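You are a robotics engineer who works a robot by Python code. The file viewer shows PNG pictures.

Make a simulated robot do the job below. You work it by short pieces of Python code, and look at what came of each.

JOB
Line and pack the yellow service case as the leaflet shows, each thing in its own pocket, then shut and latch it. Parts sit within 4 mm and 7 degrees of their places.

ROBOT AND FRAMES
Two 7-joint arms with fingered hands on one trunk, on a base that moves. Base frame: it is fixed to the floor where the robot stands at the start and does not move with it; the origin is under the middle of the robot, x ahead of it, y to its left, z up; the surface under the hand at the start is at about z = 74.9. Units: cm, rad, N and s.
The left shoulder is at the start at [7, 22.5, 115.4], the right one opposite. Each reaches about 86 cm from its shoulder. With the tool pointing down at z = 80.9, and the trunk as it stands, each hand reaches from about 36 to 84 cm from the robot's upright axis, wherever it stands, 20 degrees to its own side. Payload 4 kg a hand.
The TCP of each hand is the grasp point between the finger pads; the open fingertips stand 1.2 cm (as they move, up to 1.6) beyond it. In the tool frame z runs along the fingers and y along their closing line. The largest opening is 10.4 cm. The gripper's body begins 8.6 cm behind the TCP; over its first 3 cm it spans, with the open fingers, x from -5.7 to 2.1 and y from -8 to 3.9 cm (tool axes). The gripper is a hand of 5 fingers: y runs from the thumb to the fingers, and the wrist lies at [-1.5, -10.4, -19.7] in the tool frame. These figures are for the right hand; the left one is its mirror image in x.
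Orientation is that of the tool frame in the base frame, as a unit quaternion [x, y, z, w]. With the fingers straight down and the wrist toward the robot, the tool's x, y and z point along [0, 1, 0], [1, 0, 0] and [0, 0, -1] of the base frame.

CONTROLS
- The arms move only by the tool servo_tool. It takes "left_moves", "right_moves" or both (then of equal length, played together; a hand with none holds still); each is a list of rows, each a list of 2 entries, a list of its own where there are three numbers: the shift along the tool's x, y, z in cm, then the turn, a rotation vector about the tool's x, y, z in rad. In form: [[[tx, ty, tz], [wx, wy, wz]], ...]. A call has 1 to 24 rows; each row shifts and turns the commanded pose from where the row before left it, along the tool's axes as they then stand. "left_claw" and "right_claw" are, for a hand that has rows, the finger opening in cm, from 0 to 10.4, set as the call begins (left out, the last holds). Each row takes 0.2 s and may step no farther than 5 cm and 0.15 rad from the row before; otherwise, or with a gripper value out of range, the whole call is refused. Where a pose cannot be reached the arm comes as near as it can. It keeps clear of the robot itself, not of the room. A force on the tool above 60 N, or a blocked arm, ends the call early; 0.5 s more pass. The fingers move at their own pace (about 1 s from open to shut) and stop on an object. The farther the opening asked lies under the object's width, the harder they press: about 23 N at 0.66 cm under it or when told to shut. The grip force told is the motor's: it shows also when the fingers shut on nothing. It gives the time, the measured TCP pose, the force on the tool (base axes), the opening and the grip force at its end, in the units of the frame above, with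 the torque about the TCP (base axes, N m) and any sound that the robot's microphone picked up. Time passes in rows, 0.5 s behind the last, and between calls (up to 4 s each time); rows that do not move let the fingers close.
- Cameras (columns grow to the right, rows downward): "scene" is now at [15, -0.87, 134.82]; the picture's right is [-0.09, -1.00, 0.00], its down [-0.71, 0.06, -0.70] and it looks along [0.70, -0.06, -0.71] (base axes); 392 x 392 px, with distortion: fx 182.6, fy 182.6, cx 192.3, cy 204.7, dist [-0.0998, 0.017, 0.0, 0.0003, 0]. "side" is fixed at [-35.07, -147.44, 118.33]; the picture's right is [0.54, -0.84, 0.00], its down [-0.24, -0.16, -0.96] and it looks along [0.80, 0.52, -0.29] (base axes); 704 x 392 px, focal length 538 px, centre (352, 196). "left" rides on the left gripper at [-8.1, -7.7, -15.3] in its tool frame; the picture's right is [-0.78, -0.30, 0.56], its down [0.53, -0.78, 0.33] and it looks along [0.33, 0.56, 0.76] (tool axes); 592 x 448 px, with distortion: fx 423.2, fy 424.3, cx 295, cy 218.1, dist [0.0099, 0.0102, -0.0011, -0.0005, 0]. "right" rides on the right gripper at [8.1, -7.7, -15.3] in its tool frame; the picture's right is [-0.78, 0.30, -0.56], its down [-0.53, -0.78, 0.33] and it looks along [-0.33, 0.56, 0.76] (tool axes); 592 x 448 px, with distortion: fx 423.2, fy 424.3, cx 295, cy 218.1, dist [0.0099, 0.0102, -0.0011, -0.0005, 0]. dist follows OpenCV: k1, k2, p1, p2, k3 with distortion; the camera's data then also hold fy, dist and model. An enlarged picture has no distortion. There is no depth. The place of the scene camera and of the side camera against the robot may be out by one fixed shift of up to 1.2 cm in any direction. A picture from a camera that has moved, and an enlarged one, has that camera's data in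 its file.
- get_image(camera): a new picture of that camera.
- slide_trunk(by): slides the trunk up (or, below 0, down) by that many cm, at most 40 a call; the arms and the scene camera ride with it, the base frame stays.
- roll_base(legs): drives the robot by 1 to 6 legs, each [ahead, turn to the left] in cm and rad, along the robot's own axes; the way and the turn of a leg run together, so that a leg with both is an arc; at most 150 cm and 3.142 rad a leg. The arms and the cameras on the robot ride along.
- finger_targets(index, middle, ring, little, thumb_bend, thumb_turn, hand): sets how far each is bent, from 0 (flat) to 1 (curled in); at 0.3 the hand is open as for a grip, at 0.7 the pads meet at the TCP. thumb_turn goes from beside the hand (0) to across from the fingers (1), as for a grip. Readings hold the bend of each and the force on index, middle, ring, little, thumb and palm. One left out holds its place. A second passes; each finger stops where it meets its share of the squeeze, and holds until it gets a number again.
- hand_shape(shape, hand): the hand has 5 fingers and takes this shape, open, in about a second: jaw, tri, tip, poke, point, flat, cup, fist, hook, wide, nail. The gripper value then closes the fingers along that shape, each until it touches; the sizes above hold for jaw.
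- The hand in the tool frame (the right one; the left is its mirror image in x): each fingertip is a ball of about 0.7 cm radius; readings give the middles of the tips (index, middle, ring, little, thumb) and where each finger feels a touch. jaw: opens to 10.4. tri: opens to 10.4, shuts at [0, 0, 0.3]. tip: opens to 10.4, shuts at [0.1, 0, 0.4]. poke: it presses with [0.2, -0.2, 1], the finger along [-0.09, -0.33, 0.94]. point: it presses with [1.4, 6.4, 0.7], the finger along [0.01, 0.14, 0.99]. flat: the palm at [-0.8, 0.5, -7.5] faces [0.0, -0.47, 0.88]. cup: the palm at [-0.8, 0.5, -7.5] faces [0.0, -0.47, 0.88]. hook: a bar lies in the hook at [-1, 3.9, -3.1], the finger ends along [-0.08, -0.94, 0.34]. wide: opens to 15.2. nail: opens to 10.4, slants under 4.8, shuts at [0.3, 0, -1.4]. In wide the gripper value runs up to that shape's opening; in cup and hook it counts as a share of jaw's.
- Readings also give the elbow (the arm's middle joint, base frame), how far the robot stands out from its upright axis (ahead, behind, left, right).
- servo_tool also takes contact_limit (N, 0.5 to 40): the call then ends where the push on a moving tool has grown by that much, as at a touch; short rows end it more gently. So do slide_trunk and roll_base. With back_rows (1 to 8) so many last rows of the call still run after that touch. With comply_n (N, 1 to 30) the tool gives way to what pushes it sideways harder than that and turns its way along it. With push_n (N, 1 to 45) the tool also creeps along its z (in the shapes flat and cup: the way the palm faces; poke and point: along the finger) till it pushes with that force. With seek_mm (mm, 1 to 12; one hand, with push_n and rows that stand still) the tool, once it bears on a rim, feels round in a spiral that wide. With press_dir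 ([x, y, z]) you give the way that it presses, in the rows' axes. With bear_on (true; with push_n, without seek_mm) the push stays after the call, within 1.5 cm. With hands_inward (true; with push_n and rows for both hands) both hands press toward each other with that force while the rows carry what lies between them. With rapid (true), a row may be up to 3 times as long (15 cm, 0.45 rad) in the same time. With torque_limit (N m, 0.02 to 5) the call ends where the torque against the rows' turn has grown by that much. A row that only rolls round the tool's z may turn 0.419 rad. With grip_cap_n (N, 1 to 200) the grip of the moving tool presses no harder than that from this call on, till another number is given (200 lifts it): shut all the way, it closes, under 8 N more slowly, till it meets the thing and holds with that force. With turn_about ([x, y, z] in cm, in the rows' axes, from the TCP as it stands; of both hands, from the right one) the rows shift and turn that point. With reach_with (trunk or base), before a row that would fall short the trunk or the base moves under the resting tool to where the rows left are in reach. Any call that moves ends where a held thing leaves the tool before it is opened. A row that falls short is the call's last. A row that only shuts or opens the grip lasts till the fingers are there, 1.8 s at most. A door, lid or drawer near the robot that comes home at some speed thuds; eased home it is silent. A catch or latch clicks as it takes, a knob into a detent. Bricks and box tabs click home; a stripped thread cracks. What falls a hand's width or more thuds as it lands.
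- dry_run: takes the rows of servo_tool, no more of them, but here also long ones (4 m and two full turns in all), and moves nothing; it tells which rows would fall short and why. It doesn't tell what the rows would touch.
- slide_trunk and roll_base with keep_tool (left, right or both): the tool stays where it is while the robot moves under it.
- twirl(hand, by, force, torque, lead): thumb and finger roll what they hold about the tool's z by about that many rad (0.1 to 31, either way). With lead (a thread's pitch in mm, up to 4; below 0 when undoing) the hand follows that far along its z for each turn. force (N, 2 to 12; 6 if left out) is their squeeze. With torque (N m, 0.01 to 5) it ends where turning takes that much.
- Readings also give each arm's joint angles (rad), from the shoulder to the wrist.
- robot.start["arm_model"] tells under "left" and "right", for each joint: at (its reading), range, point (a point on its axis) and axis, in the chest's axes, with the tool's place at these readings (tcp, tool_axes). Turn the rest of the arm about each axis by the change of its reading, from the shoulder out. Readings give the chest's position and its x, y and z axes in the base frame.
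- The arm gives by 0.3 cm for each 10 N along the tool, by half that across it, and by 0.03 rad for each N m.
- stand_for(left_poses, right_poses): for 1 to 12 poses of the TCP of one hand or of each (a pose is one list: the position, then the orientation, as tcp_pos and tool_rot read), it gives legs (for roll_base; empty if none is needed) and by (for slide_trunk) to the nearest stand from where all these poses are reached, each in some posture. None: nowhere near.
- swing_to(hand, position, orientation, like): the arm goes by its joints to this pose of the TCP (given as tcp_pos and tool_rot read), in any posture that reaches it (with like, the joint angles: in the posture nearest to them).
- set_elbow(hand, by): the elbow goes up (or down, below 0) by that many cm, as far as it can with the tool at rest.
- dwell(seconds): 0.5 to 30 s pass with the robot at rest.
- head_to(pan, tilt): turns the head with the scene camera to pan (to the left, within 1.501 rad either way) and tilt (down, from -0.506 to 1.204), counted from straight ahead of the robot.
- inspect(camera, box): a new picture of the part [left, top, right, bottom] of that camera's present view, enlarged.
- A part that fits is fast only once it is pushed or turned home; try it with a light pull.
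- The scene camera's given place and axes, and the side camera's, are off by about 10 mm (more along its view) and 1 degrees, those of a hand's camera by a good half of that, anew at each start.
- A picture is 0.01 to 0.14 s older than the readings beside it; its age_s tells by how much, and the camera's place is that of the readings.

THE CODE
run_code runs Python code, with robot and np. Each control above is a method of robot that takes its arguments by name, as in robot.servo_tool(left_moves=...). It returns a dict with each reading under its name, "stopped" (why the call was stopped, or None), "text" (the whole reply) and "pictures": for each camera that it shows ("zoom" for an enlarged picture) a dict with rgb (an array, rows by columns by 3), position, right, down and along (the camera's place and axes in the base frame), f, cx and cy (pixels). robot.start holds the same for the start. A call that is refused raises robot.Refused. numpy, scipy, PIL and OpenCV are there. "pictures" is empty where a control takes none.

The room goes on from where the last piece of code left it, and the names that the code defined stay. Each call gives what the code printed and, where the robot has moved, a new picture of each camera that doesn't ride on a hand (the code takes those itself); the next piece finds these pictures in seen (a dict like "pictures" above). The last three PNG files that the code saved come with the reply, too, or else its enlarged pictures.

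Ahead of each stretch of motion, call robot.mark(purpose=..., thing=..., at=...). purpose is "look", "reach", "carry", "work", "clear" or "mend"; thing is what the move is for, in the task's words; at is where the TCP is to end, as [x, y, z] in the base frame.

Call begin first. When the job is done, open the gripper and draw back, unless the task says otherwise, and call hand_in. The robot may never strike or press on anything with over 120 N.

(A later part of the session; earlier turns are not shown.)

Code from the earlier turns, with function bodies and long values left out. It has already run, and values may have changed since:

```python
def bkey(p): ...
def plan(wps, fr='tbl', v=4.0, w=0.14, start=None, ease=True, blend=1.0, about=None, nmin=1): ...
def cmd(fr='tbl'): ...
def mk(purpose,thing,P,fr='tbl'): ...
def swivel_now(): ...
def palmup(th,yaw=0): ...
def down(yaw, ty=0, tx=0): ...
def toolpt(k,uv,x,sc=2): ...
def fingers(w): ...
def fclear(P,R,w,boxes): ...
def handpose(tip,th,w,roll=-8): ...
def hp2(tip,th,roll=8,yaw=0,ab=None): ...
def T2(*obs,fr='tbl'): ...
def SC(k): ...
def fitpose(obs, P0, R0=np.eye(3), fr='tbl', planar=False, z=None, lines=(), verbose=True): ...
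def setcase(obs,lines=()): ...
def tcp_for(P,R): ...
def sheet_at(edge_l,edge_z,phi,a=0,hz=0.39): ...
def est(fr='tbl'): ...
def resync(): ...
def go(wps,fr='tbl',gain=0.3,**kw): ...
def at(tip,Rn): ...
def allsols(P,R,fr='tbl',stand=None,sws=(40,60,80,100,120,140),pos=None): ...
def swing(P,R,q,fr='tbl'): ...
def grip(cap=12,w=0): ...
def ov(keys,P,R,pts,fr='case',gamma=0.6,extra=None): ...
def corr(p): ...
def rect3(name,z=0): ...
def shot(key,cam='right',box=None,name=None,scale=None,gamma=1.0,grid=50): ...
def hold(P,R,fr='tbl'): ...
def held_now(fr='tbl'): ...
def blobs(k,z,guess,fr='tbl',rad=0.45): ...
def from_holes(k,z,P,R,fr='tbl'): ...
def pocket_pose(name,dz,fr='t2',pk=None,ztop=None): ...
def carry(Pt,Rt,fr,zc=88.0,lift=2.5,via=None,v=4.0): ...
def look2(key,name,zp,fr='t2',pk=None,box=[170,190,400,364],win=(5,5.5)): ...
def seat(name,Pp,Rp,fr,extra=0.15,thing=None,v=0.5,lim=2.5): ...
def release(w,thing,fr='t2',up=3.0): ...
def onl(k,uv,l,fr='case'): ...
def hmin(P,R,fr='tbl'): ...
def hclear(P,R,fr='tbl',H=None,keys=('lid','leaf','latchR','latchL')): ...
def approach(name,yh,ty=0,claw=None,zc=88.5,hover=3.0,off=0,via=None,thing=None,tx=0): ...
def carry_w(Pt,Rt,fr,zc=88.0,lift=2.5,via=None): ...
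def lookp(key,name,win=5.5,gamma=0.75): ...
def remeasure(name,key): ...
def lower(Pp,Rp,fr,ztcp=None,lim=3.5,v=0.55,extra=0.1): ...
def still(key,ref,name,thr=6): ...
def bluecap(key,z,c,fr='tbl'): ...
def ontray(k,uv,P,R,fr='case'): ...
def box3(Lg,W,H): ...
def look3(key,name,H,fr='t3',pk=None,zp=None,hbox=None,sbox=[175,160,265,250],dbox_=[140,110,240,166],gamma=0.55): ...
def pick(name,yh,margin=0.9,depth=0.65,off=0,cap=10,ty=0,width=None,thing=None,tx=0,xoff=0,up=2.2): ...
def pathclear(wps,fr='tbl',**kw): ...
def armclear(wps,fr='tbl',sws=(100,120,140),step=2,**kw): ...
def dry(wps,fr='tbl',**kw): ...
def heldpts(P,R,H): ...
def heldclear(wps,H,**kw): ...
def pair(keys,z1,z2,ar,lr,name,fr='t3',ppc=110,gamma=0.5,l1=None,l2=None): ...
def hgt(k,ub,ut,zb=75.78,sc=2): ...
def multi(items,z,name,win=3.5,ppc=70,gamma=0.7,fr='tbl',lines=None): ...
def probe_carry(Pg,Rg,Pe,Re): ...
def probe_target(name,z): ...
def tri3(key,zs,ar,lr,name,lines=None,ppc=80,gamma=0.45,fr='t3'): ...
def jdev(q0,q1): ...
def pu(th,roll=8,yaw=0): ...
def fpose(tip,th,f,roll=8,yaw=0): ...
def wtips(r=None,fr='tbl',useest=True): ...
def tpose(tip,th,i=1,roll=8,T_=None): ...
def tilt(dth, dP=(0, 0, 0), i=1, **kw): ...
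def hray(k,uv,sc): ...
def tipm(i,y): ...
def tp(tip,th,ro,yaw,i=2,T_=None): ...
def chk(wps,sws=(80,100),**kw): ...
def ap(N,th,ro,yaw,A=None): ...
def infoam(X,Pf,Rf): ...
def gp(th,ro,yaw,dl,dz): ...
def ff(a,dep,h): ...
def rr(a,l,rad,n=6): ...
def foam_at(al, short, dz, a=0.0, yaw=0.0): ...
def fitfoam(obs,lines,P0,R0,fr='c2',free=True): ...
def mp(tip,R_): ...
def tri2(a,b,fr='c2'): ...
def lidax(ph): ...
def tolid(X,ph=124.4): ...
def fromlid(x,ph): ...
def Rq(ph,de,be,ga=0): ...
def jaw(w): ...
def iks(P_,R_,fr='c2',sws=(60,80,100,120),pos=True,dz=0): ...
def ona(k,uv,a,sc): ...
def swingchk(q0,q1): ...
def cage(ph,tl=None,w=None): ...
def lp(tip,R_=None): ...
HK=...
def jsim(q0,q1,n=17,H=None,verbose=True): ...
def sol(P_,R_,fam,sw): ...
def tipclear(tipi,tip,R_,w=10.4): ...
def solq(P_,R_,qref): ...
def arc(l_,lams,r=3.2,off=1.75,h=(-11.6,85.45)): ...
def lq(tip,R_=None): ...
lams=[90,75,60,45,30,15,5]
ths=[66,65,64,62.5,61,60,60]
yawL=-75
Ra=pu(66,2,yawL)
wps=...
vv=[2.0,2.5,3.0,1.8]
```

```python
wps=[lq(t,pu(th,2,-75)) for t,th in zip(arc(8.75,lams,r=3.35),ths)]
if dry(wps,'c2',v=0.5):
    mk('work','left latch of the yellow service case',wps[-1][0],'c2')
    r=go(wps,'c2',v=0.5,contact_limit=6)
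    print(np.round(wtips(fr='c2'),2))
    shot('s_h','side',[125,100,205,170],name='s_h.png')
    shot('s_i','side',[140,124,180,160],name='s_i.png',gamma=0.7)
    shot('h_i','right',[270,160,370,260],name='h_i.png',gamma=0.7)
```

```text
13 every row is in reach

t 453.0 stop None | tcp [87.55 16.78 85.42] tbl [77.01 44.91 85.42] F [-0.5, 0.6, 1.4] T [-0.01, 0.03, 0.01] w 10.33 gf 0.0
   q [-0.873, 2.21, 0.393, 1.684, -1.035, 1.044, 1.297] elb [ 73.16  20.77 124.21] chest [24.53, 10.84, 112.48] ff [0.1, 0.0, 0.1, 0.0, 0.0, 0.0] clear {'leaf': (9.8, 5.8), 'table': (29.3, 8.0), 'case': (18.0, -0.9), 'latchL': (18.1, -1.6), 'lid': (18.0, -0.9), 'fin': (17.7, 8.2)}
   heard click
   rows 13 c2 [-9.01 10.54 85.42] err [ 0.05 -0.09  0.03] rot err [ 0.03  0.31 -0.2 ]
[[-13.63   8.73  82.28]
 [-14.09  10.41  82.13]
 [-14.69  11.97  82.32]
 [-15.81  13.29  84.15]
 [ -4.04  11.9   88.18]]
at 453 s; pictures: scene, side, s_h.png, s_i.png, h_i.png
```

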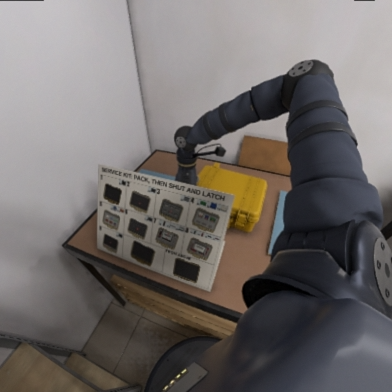

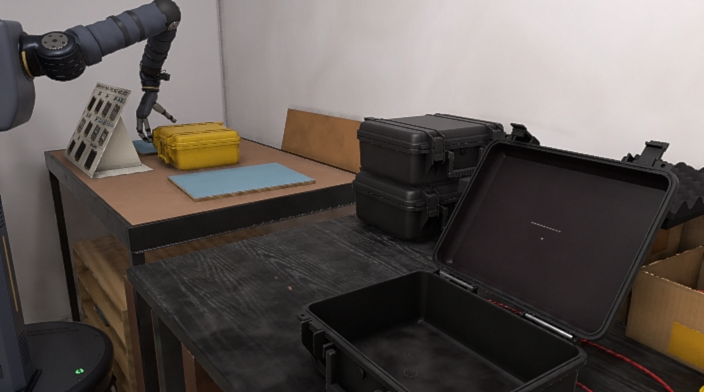

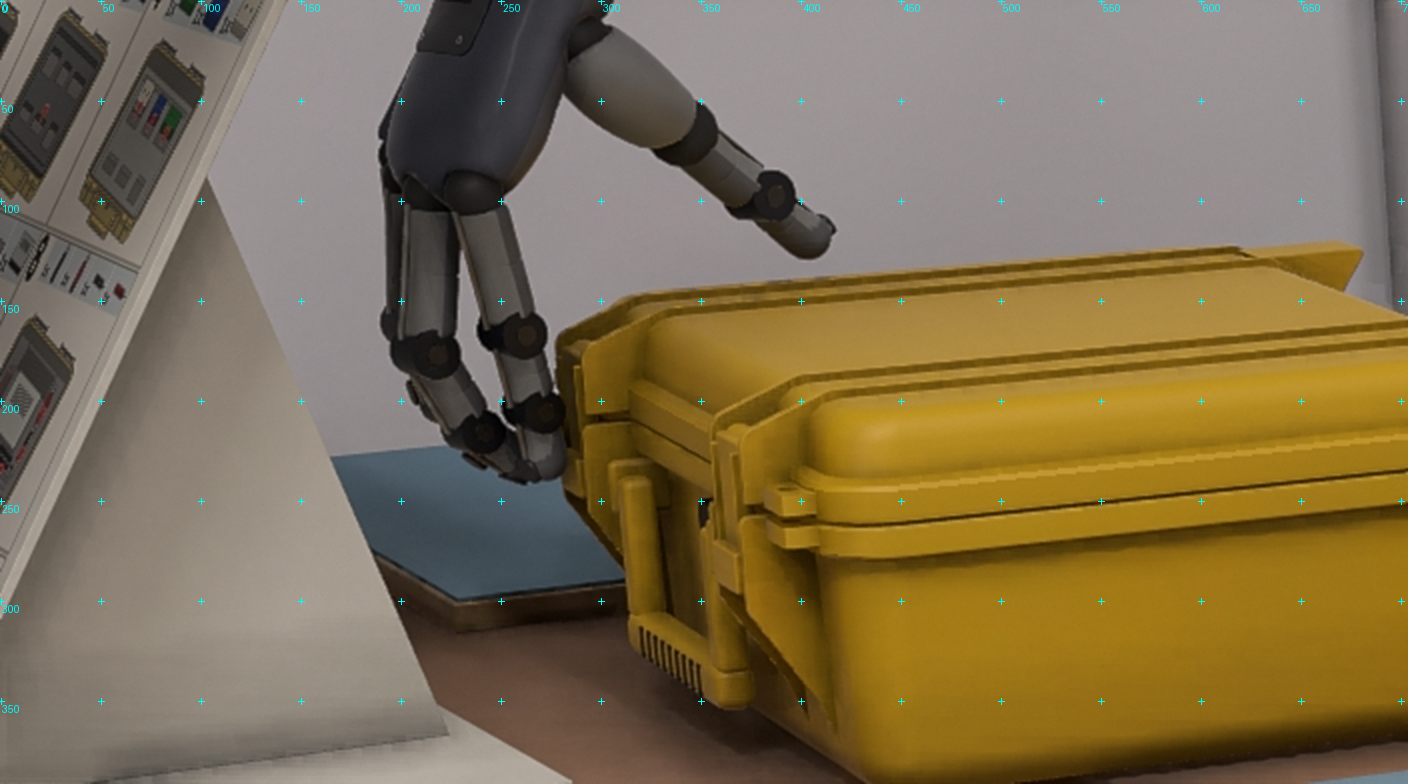

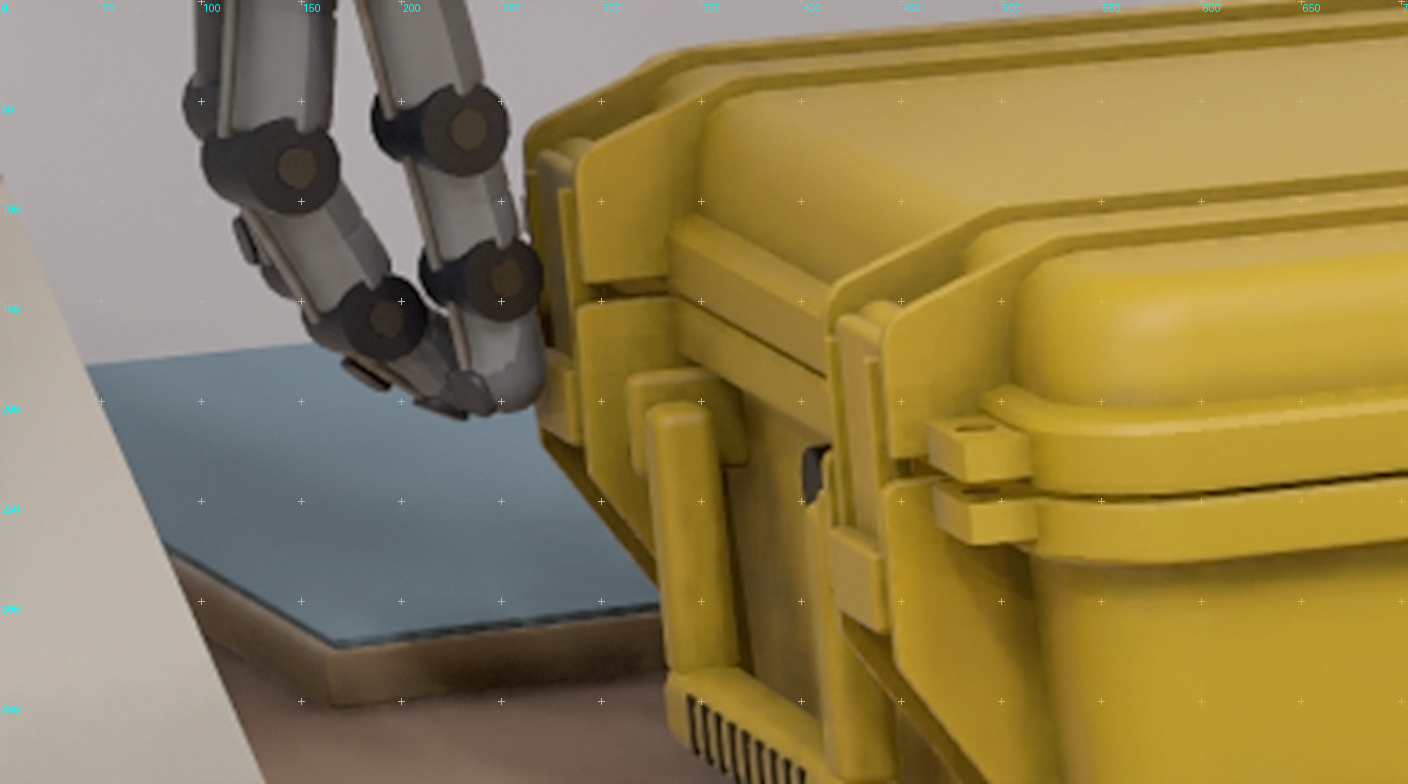

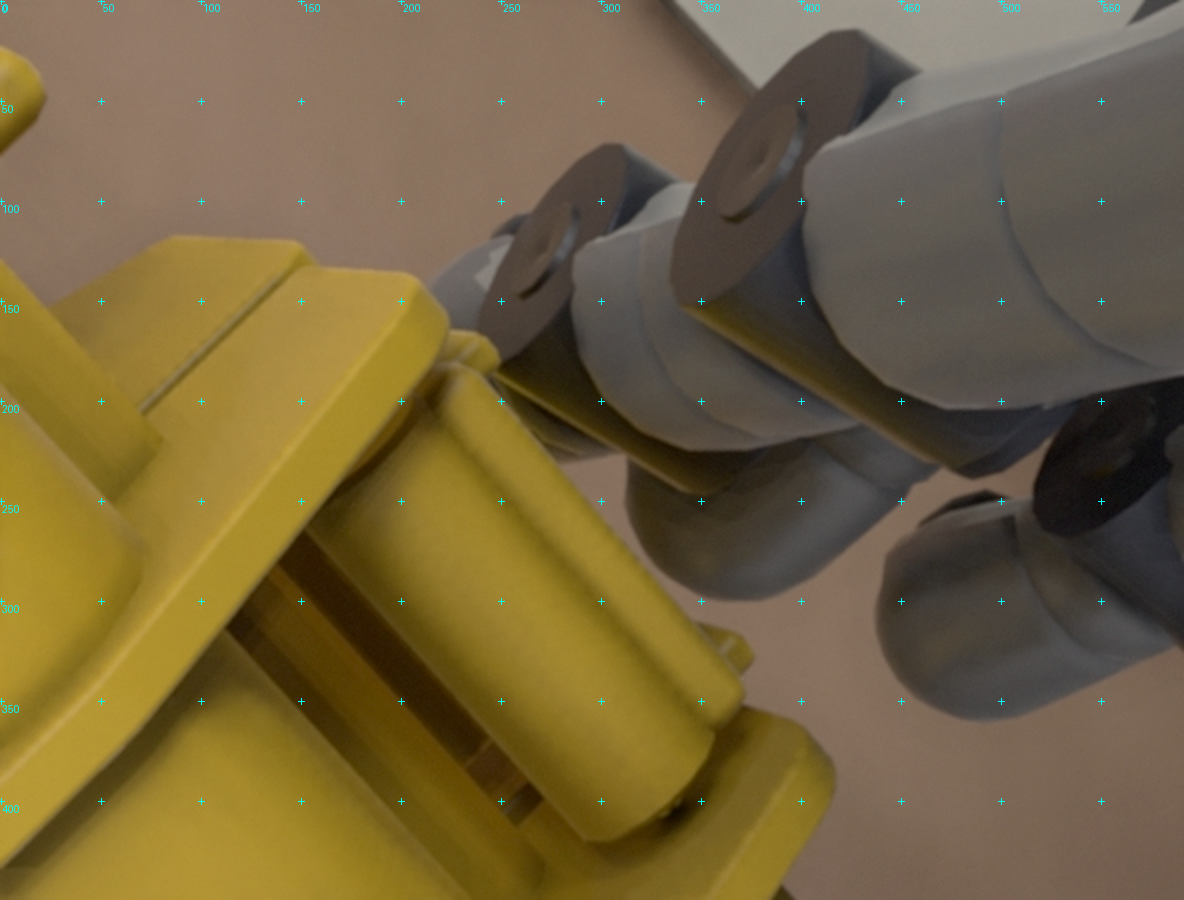

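```python
Rb_=pu(66,2,-75)
wps=[lq((-14.5,8.7,85.2),pu(62,2,-75)),lq((-13.3,7.5,90.0),Rb_),lq((-9.5,-2,97.5),Rb_),lq((-7.5,-14,102),Rb_)]
vv=[2.0,3.0,3.5,3.5]
rows,ps=plan(wps,'c2',v=1.0,start=est('c2'))
hs=[hclear(P_,R_,'c2',H=HK,keys=('leaf','fin','case','table')) for P_,R_ in ps]
mins={k:min(float(h[k].min()) for h in hs) for k in hs[0]}; print(mins,{k:float(v.min()) for k,v in hs[-1].items()})
iks(*wps[-1],sws=(110,120,130,140))
if mins['leaf']>2.5 and dry(wps,'c2',v=vv):
    mk('clear','yellow service case',wps[-1][0],'c2')
    r=go(wps,'c2',v=vv,claw=10.4)
    shot('s_j','side',[135,110,255,177],name='s_j.png')
    shot('c_j','scene',[70,120,350,310],name='c_j.png')
    shot('h_j','right',None,name='h_j.png')
```

```text
{'leaf': 4.9, 'fin': 6.4, 'case': 0.9, 'table': 6.2} {'leaf': 10.6, 'fin': 19.7, 'case': 14.6, 'table': 25.9}
   d 43.5
       110 19.7 [0.52, 2.13, -0.55, 1.78, -0.94, 1.68, 0.88]
       120 19.7 [0.4, 2.24, -0.57, 1.78, -0.84, 1.57, 0.8]
       130 19.7 [0.29, 2.35, -0.6, 1.78, -0.73, 1.47, 0.7]
       140 19.7 [0.18, 2.46, -0.64, 1.78, -0.61, 1.39, 0.59]
12 every row is in reach

t 456.0 stop None | tcp [ 84.81  -6.57 104.48] tbl [ 82.18  21.97 104.48] F [-0.1, -0.2, 0.1] T [0.02, -0.01, -0.01] w 10.33 gf 0.1
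   q [0.597, 2.058, -0.557, 1.777, -1.002, 1.742, 0.927] elb [ 67.33  -2.28 125.57] chest [24.59, 10.81, 112.57] ff [0.0, 0.1, 0.0, 0.0, 0.0, 0.1] clear {}
   rows 12 c2 [ -2.45 -12.04 104.48] err [ 0.18  0.01 -0.11] rot err [ 0.11 -0.08  0.12]
at 456 s; pictures: scene, side, s_j.png, c_j.png, h_j.png
```

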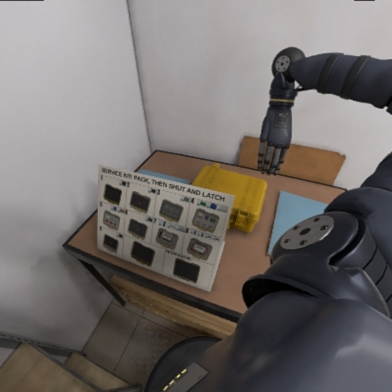

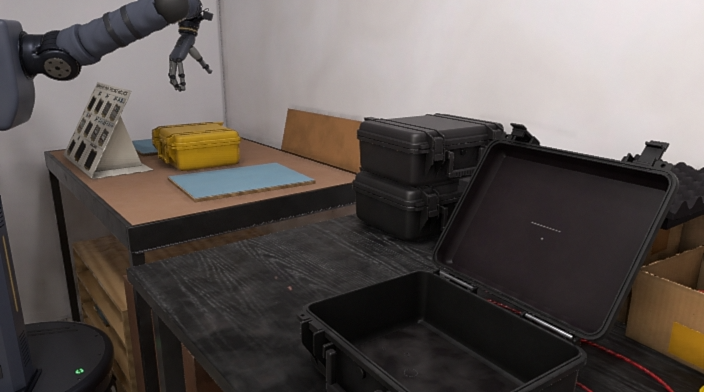

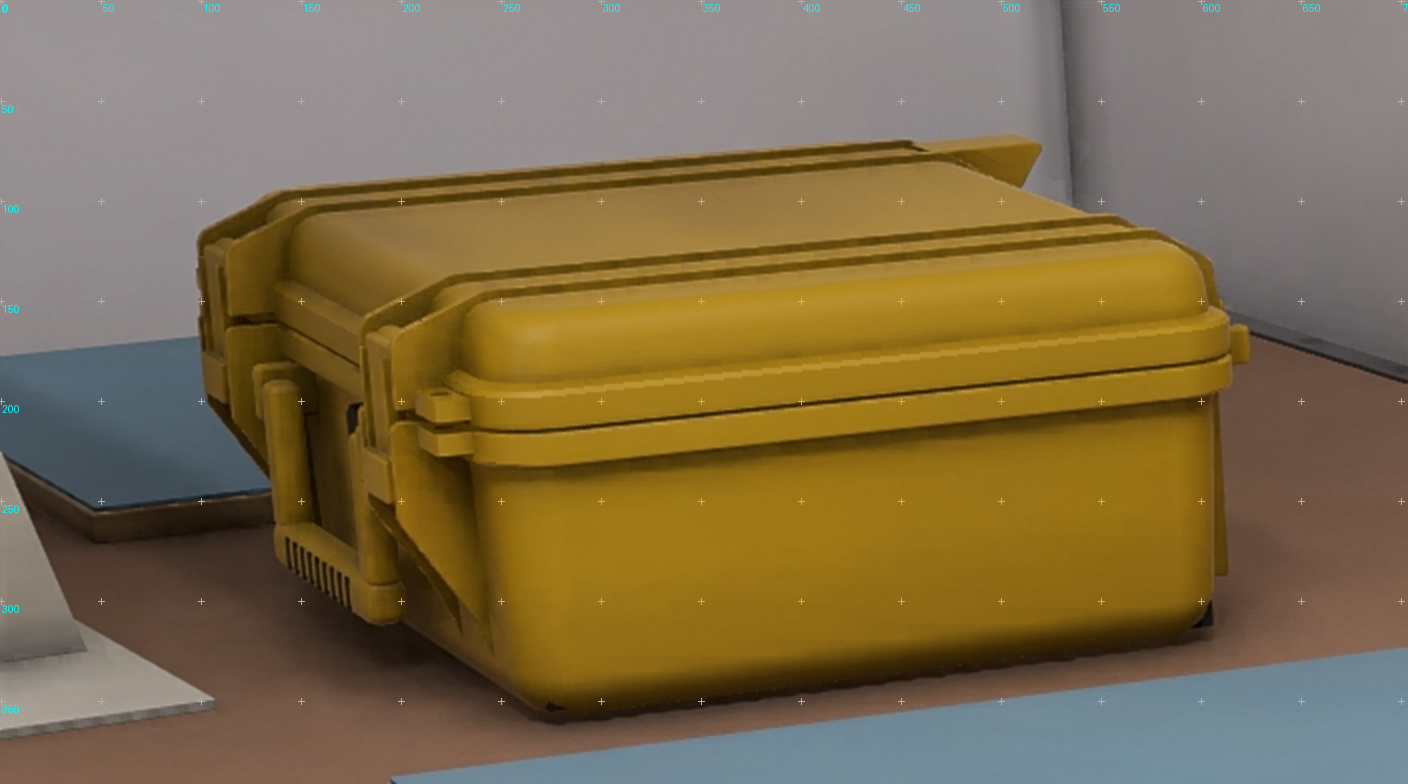

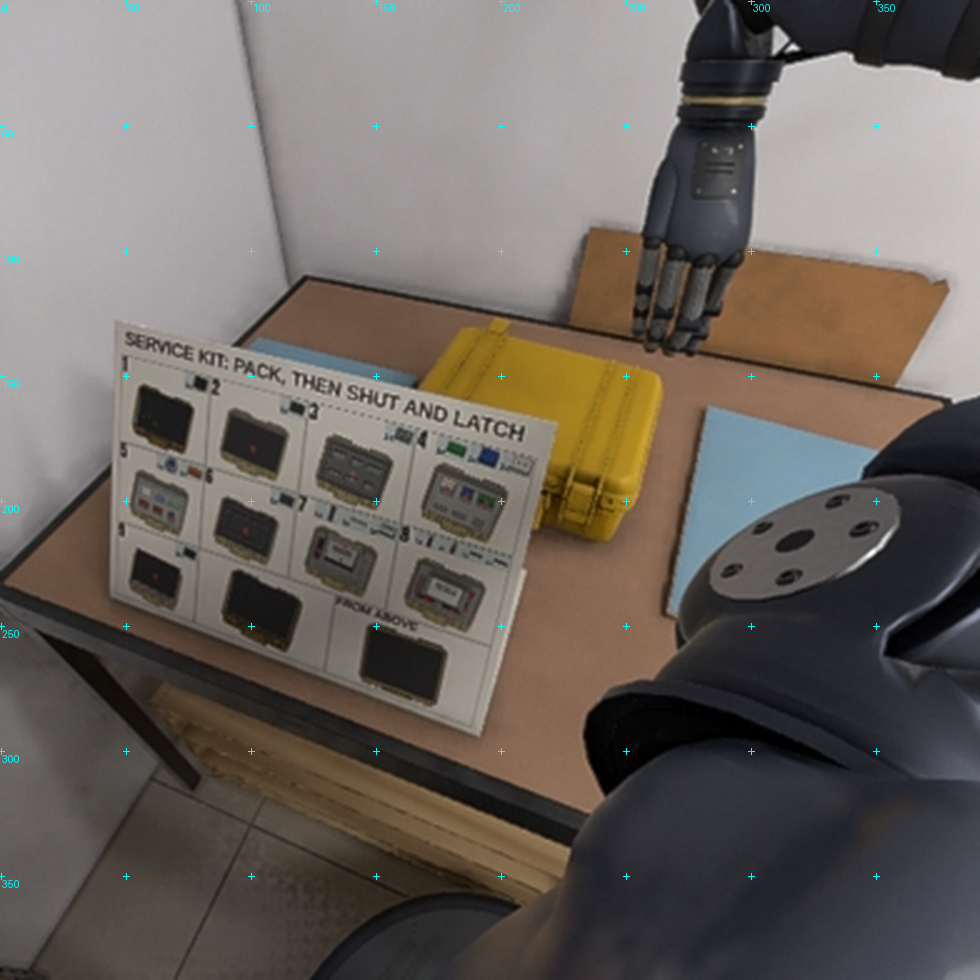

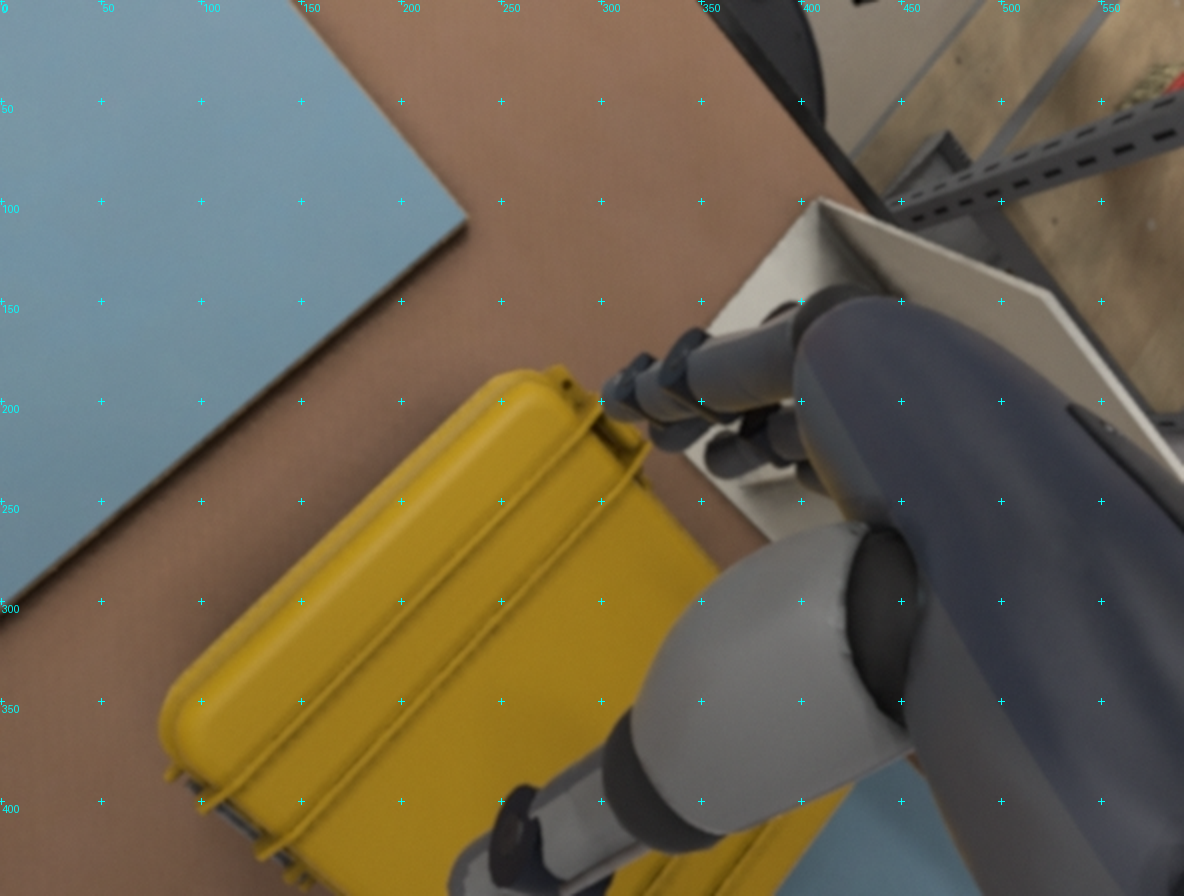

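Request:
hand_in()

```text
Handed in.
```

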